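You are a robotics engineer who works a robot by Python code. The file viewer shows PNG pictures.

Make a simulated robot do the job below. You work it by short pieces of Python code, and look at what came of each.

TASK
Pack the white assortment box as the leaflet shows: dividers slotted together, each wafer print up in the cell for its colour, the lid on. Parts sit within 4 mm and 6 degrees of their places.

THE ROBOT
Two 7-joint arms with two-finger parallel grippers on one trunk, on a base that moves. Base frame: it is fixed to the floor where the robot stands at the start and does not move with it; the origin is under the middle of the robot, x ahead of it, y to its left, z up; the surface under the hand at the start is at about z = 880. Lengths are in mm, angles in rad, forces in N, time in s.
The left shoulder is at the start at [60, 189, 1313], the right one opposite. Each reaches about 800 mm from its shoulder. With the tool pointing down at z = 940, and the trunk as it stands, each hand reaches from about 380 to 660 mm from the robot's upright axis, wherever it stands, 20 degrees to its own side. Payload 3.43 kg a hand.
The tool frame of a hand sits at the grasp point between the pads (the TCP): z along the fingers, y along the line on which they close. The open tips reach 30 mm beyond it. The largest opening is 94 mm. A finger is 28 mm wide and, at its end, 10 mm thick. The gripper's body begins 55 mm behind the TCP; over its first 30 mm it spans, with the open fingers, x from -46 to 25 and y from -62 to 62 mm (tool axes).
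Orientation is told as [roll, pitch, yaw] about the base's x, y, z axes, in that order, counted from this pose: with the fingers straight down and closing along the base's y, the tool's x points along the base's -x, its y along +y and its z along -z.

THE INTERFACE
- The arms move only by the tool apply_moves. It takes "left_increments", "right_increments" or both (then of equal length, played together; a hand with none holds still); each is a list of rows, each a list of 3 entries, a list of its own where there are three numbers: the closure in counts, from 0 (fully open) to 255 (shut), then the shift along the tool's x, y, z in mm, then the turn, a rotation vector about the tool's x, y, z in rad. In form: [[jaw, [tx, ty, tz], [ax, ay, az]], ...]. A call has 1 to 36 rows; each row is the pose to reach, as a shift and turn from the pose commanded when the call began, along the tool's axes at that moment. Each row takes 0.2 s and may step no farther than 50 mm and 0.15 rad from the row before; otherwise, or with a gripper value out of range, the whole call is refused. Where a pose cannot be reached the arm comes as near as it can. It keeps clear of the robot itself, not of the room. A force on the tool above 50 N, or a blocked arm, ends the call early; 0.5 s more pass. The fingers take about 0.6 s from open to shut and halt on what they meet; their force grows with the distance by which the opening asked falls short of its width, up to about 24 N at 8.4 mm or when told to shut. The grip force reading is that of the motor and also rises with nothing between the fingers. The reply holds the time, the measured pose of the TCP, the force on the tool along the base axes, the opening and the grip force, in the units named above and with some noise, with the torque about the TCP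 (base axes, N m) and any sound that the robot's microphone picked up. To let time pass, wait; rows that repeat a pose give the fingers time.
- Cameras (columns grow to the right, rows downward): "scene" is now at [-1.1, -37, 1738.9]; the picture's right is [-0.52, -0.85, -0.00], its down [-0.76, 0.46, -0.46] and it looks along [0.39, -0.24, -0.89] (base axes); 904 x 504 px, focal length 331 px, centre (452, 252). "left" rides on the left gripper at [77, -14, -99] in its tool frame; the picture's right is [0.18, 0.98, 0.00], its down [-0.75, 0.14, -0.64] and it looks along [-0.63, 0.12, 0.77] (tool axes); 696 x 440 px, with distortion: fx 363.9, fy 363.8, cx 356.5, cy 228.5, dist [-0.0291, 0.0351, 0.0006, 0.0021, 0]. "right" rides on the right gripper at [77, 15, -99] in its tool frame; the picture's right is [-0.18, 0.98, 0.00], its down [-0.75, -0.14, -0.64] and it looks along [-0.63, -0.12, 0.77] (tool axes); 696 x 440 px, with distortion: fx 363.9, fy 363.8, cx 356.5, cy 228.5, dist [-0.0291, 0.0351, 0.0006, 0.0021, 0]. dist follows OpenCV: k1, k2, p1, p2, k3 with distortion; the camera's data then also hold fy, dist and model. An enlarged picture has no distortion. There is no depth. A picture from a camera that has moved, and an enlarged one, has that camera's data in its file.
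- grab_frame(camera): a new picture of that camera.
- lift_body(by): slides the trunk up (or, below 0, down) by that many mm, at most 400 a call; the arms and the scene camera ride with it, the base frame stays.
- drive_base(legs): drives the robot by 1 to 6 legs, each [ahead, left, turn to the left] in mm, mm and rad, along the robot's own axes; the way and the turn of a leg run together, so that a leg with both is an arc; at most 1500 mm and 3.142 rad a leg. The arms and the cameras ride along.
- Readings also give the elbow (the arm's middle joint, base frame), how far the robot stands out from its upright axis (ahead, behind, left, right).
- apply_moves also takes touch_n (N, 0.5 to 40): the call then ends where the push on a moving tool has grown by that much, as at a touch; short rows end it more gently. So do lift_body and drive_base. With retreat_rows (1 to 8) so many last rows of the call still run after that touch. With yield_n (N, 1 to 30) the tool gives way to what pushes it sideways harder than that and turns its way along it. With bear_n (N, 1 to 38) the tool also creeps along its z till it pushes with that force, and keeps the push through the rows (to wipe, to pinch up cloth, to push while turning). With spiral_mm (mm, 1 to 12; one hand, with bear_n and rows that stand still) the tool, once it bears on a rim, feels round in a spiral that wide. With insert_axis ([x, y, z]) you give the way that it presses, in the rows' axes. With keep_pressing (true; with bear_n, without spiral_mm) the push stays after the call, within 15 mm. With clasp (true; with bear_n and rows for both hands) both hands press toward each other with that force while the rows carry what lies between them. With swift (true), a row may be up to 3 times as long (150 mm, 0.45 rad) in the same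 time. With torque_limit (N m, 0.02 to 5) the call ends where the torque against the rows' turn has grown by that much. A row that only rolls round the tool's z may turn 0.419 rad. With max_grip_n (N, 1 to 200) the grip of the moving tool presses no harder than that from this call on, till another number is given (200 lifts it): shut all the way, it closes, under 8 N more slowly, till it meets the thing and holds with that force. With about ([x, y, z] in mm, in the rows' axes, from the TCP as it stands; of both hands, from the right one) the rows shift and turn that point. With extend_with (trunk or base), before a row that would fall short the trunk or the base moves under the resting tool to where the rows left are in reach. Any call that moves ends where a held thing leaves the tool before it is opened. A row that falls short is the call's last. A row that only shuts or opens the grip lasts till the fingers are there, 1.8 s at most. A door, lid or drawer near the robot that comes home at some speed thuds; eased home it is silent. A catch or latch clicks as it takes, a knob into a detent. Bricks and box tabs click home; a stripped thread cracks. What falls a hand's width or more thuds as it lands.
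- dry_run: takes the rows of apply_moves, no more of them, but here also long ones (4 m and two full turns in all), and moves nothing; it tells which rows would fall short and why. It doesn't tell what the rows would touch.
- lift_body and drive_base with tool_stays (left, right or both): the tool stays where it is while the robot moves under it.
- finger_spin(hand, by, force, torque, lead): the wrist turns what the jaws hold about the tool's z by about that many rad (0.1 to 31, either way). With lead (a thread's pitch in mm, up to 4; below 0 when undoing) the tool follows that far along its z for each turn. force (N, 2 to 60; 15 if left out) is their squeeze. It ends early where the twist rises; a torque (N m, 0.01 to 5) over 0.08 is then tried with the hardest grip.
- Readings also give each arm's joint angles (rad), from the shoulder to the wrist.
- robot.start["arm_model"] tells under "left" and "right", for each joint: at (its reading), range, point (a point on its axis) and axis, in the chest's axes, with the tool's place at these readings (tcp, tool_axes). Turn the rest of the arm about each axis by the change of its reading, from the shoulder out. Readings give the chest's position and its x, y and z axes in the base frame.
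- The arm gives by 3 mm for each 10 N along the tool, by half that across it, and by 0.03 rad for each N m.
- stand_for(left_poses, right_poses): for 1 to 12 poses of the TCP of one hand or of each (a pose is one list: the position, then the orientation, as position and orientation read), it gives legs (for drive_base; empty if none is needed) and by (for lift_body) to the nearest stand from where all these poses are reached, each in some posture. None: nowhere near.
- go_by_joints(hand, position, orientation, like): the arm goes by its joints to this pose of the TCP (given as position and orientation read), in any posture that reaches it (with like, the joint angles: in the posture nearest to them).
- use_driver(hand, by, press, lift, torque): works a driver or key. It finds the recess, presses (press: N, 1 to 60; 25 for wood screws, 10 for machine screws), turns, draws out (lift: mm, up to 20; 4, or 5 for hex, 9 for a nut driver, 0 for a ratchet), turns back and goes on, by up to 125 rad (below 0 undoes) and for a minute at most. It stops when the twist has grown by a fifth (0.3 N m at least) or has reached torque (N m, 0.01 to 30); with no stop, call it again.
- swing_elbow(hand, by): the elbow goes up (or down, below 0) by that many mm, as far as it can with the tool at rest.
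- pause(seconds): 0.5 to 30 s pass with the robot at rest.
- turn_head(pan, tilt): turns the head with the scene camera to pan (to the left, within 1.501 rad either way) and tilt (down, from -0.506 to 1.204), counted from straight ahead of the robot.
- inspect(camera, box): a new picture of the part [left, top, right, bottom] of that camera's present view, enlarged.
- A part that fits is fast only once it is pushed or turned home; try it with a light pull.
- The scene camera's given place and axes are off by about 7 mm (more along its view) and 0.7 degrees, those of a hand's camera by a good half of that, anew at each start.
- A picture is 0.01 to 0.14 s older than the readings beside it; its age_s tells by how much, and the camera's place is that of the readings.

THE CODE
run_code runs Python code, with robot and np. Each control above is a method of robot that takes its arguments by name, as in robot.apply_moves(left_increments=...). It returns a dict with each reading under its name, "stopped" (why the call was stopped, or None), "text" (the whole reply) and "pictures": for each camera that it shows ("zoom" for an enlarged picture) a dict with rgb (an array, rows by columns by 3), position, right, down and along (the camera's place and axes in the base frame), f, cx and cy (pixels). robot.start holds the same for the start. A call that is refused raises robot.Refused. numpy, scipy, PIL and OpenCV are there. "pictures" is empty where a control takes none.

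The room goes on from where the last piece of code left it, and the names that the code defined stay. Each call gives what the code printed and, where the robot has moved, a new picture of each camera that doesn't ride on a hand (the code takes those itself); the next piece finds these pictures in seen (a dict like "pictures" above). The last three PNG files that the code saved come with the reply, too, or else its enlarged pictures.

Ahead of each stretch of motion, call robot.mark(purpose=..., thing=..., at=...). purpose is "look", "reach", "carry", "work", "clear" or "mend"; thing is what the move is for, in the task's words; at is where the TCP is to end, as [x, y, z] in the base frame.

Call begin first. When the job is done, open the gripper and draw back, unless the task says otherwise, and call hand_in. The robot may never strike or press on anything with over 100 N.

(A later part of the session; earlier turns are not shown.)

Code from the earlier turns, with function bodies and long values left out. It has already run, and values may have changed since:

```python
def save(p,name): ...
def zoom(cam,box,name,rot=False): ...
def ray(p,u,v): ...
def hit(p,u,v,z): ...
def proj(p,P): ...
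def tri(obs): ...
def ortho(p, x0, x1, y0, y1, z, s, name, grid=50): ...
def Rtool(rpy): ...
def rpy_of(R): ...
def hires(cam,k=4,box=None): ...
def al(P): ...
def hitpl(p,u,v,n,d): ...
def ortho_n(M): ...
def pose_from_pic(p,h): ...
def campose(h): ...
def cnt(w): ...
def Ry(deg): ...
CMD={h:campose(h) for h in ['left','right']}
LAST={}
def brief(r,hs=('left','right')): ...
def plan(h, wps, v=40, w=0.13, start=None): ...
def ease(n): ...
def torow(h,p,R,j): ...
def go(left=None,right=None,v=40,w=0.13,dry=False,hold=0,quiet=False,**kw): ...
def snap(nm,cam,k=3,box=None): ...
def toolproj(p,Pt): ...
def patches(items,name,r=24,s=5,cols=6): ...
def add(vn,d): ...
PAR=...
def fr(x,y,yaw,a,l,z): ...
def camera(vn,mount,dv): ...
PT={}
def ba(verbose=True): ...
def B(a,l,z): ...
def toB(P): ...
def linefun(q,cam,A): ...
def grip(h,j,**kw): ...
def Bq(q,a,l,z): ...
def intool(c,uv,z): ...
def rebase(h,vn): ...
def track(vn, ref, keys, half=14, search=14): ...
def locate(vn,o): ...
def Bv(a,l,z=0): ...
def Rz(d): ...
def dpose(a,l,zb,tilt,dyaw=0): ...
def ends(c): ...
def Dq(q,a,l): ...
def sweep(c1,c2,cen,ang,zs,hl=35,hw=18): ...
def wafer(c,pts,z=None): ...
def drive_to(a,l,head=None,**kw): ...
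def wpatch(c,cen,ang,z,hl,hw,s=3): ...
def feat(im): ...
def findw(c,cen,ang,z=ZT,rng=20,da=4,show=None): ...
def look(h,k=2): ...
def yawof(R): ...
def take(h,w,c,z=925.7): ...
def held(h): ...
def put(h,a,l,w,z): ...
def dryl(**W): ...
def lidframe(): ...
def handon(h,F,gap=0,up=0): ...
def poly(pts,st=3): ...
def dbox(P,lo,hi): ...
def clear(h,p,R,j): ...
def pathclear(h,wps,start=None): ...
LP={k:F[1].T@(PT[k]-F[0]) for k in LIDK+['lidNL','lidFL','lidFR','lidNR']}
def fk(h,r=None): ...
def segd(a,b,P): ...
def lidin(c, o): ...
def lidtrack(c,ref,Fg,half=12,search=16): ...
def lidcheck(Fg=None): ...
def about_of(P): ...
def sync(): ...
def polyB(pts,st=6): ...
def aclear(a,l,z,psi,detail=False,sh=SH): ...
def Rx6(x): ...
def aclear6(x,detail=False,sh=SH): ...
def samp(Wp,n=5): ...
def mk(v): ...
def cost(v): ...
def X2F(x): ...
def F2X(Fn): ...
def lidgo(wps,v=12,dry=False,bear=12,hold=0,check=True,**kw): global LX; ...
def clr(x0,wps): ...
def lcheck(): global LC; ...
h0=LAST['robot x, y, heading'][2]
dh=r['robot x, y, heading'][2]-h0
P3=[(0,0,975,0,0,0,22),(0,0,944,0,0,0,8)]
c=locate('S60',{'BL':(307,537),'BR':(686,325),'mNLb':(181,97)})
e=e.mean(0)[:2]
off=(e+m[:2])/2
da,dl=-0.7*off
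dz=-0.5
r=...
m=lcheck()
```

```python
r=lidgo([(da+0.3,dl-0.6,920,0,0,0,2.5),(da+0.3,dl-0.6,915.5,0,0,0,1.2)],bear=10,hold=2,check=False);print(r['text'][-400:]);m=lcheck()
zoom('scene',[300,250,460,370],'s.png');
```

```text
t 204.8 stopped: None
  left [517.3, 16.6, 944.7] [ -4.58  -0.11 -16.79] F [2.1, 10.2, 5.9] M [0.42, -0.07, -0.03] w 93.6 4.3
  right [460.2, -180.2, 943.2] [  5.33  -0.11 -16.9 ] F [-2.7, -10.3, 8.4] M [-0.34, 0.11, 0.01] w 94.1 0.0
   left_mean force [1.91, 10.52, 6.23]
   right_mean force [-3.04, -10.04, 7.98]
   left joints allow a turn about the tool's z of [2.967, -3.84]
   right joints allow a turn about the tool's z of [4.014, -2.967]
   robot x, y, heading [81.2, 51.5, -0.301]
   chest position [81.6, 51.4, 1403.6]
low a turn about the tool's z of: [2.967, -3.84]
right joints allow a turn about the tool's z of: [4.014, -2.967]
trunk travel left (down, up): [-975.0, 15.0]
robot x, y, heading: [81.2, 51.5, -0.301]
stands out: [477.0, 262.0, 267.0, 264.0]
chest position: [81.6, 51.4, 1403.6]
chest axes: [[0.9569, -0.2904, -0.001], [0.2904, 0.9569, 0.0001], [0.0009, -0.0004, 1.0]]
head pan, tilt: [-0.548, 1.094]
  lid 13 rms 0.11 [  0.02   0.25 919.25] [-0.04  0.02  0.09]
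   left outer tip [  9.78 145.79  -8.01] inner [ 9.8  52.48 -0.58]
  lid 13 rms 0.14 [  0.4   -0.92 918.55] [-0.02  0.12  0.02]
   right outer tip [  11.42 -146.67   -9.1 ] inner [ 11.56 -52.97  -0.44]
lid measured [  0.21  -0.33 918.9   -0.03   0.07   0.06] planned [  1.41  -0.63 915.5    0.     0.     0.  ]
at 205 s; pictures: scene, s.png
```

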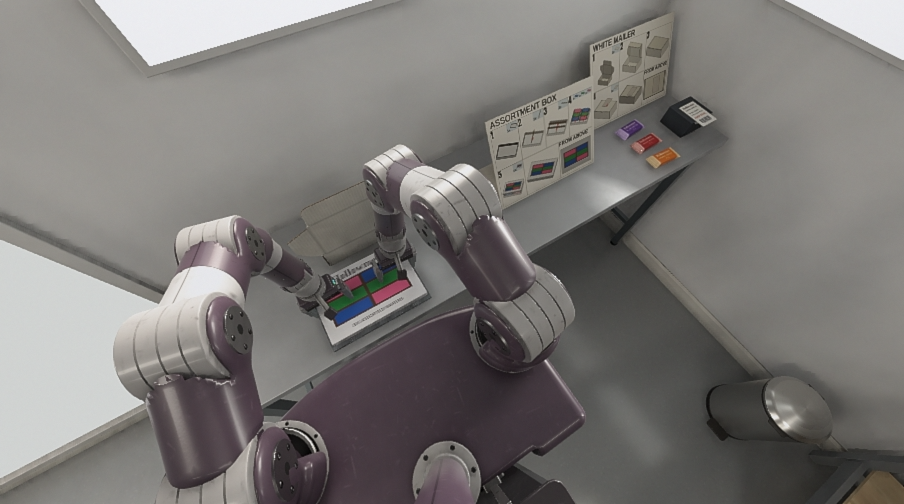

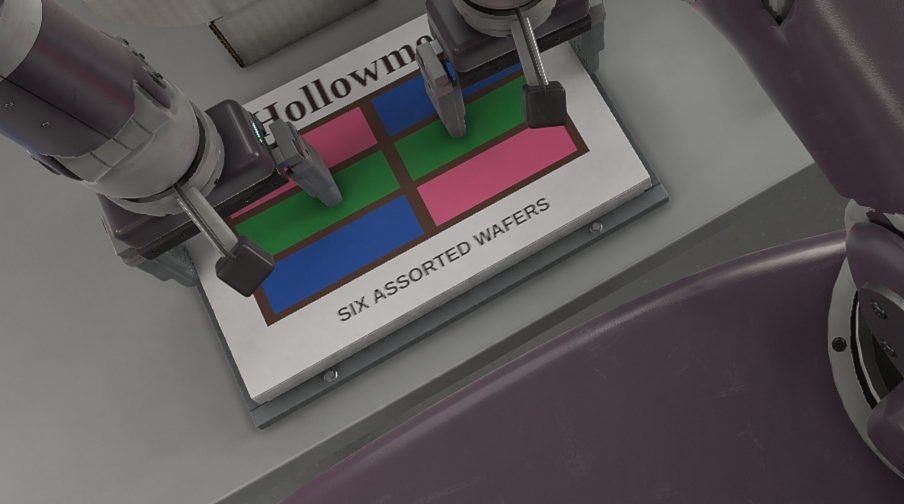

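```python
pl,Rl=CMD['left'];pr,Rr=CMD['right']
robot.mark(purpose='clear',thing='lid',at=(pr+Bv(-20,-95,125)).tolist())
wl=[(pl+Bv(0,4,3.5),Rl,0,3),(pl+Bv(0,9,9),Rl,0,5),(pl+Bv(-20,95,125),Ry(PAR['byaw']),0,28)]
wr=[(pr+Bv(0,-4,3.5),Rr,0,3),(pr+Bv(0,-9,9),Rr,0,5),(pr+Bv(-20,-95,125),Ry(PAR['byaw']),0,28)]
d=go(wl,wr,dry=True);assert 'every' in d['text']
r=go(wl,wr)
snap('S70','scene',6,[280,180,480,370]);c=locate('S70',track('S70','S60',[]) or {k:tuple(np.array(uv)+[120,420]) for k,uv in {'BL':(307,537),'BR':(686,325),'mNLb':(181,97)}.items()})
Fn=lidtrack(c,'L41',X2F(np.array([0,0,919,0,0,0.])))
cl=look('left');cr=look('right')
```

```text
10 rows: every row is in reach
t 207.9 stopped: None
  left [522.1, 112.1, 1066.8] [  0.11   0.17 -16.33] F [-0.2, -0.3, -0.6] M [0.01, -0.02, -0.03] w 91.9 0.0
  right [416.9, -261.9, 1064.1] [  0.17   0.11 -16.9 ] F [-0.5, -0.4, 0.3] M [-0.02, 0.0, 0.01] w 94.1 0.0
   left joints allow a turn about the tool's z of [2.967, -2.967]
   right joints allow a turn about the tool's z of [2.967, -2.967]
   robot x, y, heading [81.2, 51.5, -0.301]
   chest position [84.0, 51.7, 1402.5]
  cam-pose left [ 521.18  112.58 1066.94] [  0.26  -0.06 -16.33] cmd [ 527.34  112.55 1067.49]
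  cam-pose right [ 416.37 -262.29 1065.7 ] [  0.23  -0.04 -16.83] cmd [ 413.99 -265.36 1065.28]
S70 3 feat rms 0.74 d [ 0.16 -0.04 -0.22] [-0.    0.03 -0.02]
  lid 13 rms 0.06 [  0.04  -0.38 920.33] [-0.06  0.1   0.05]
at 208 s; pictures: scene, S70.png, L61.png, R62.png
```

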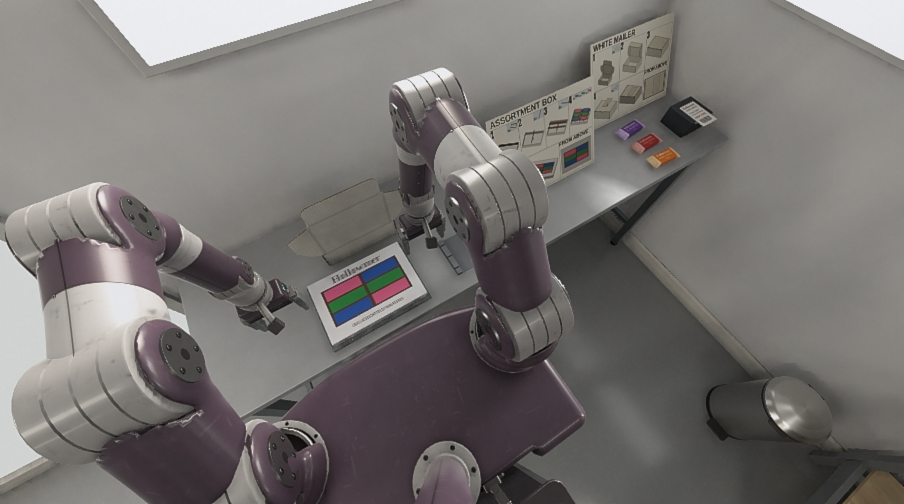

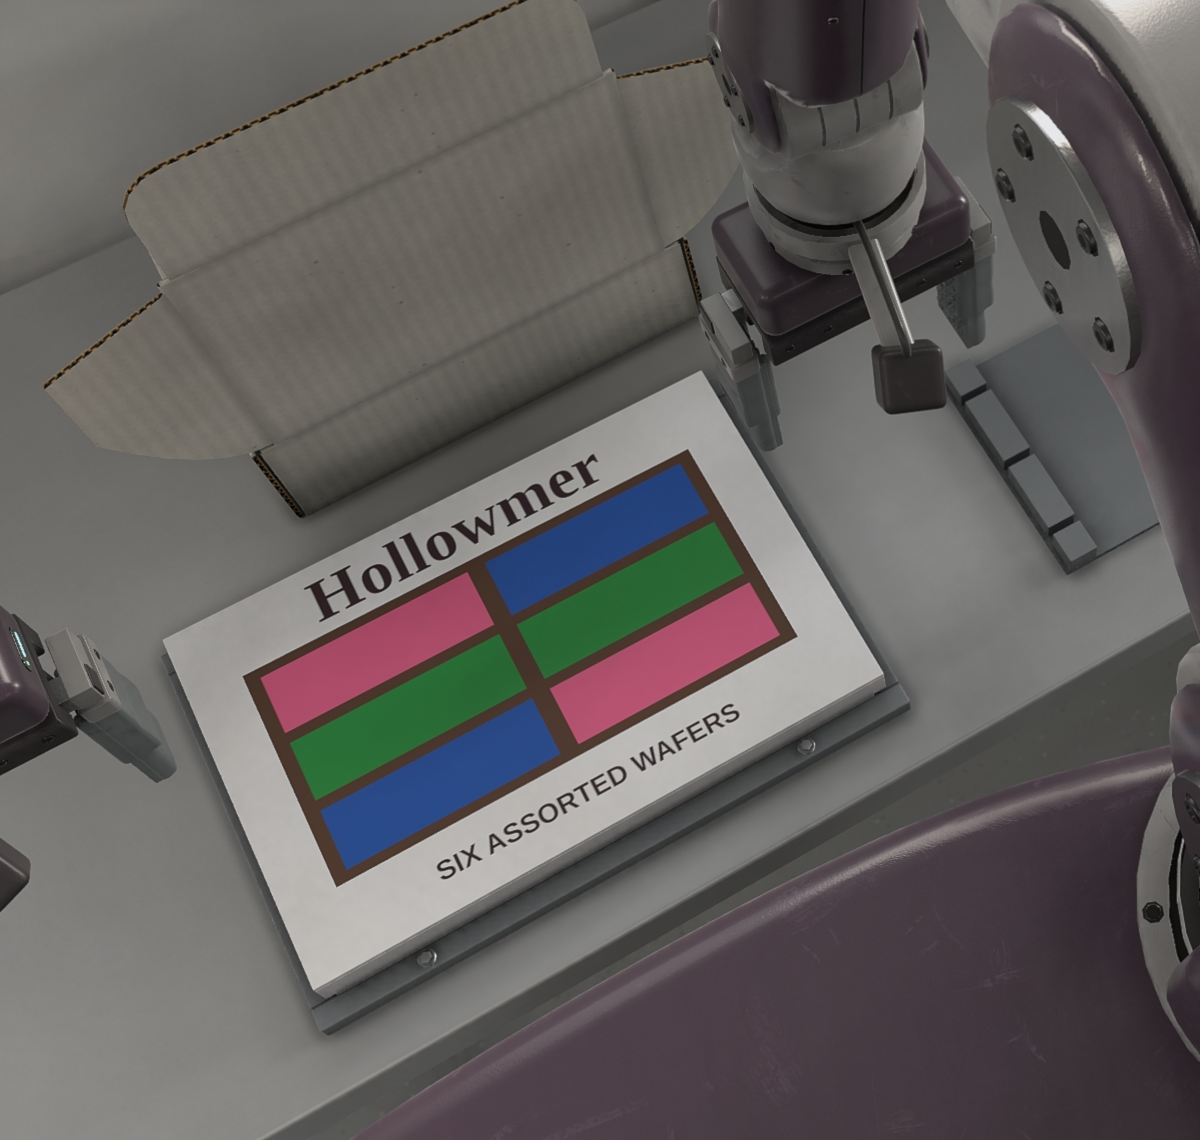

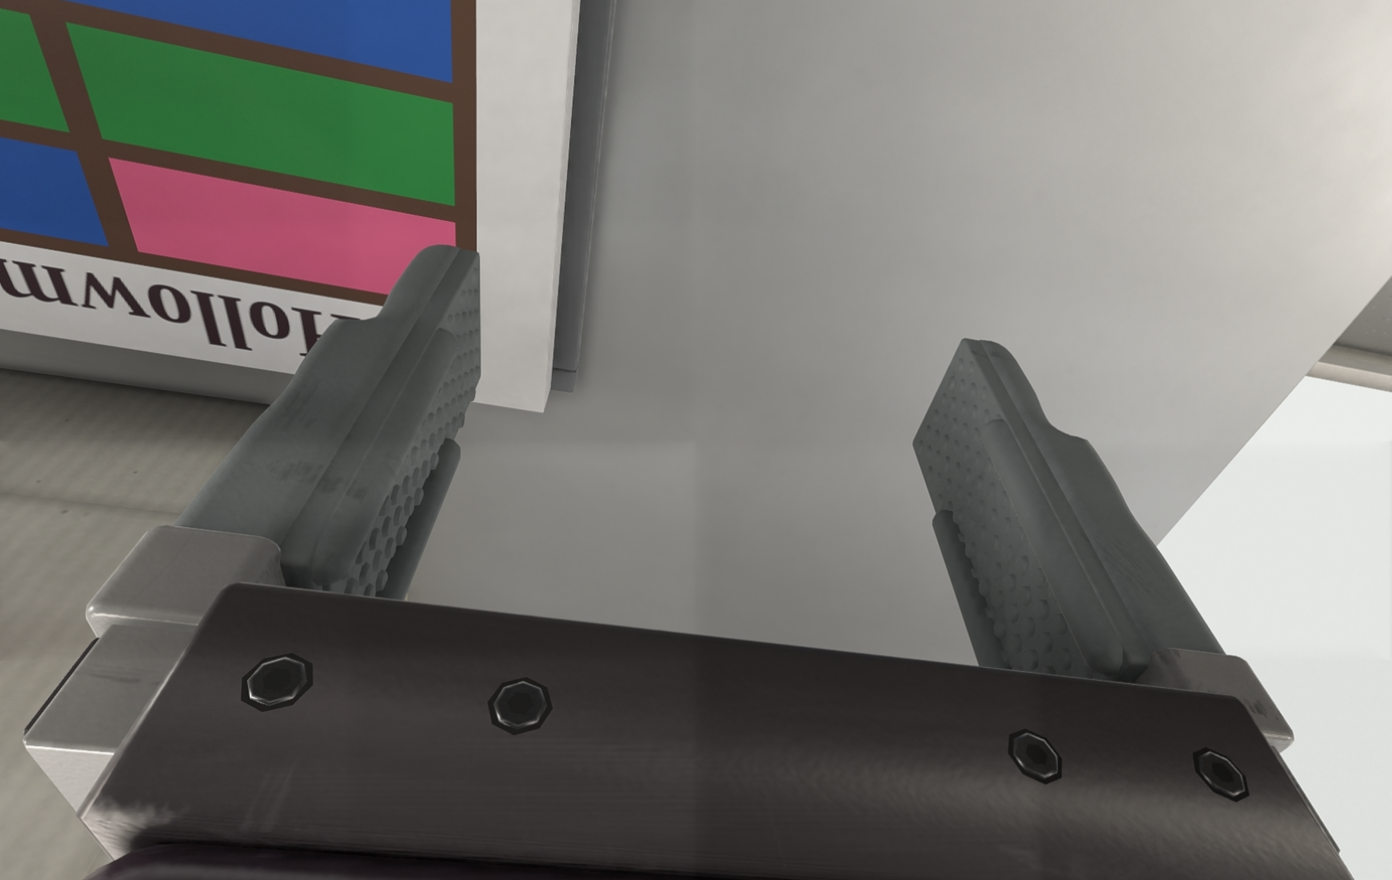

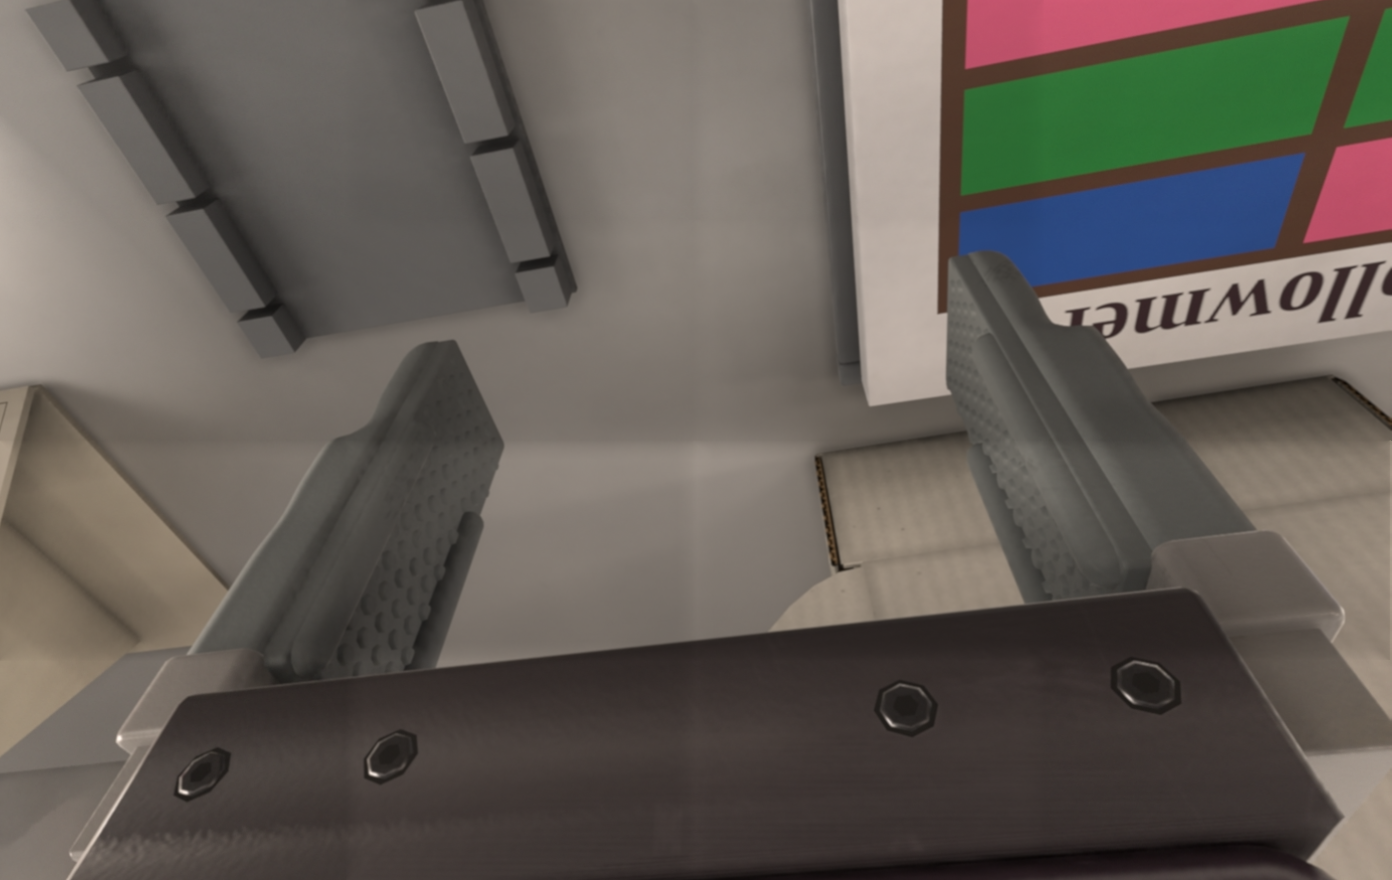

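```python
G=X2F(np.array([0,0,919,0,0,0.]));lidtrack(cl,'L41',G);lidtrack(cr,'R40',G)
print('mailer',toB(hit(cr,816,456,882)).round(1),toB(PT['mNRb']).round(1),'leaflet',toB(hit(cr,33,387,882)).round(1),'left flap',proj(c,B(149,119.3,1074.5)).round())
```

```text
lid 8 rms 0.04 [ -0.45   0.04 920.73] [-0.05 -0.01  0.04]
  lid 9 rms 0.62 [  0.85  -0.23 918.78] [ 0.09 -0.32 -0.12]
mailer [ 153.3 -170.   882. ] [ 153.9 -169.6  881.6] leaflet [  46.7 -522.1  882. ] left flap [ 44. 385.]
at 208 s; pictures: none, as the robot has not moved
```

Request:
hand_in()

```text
Handed in.
```

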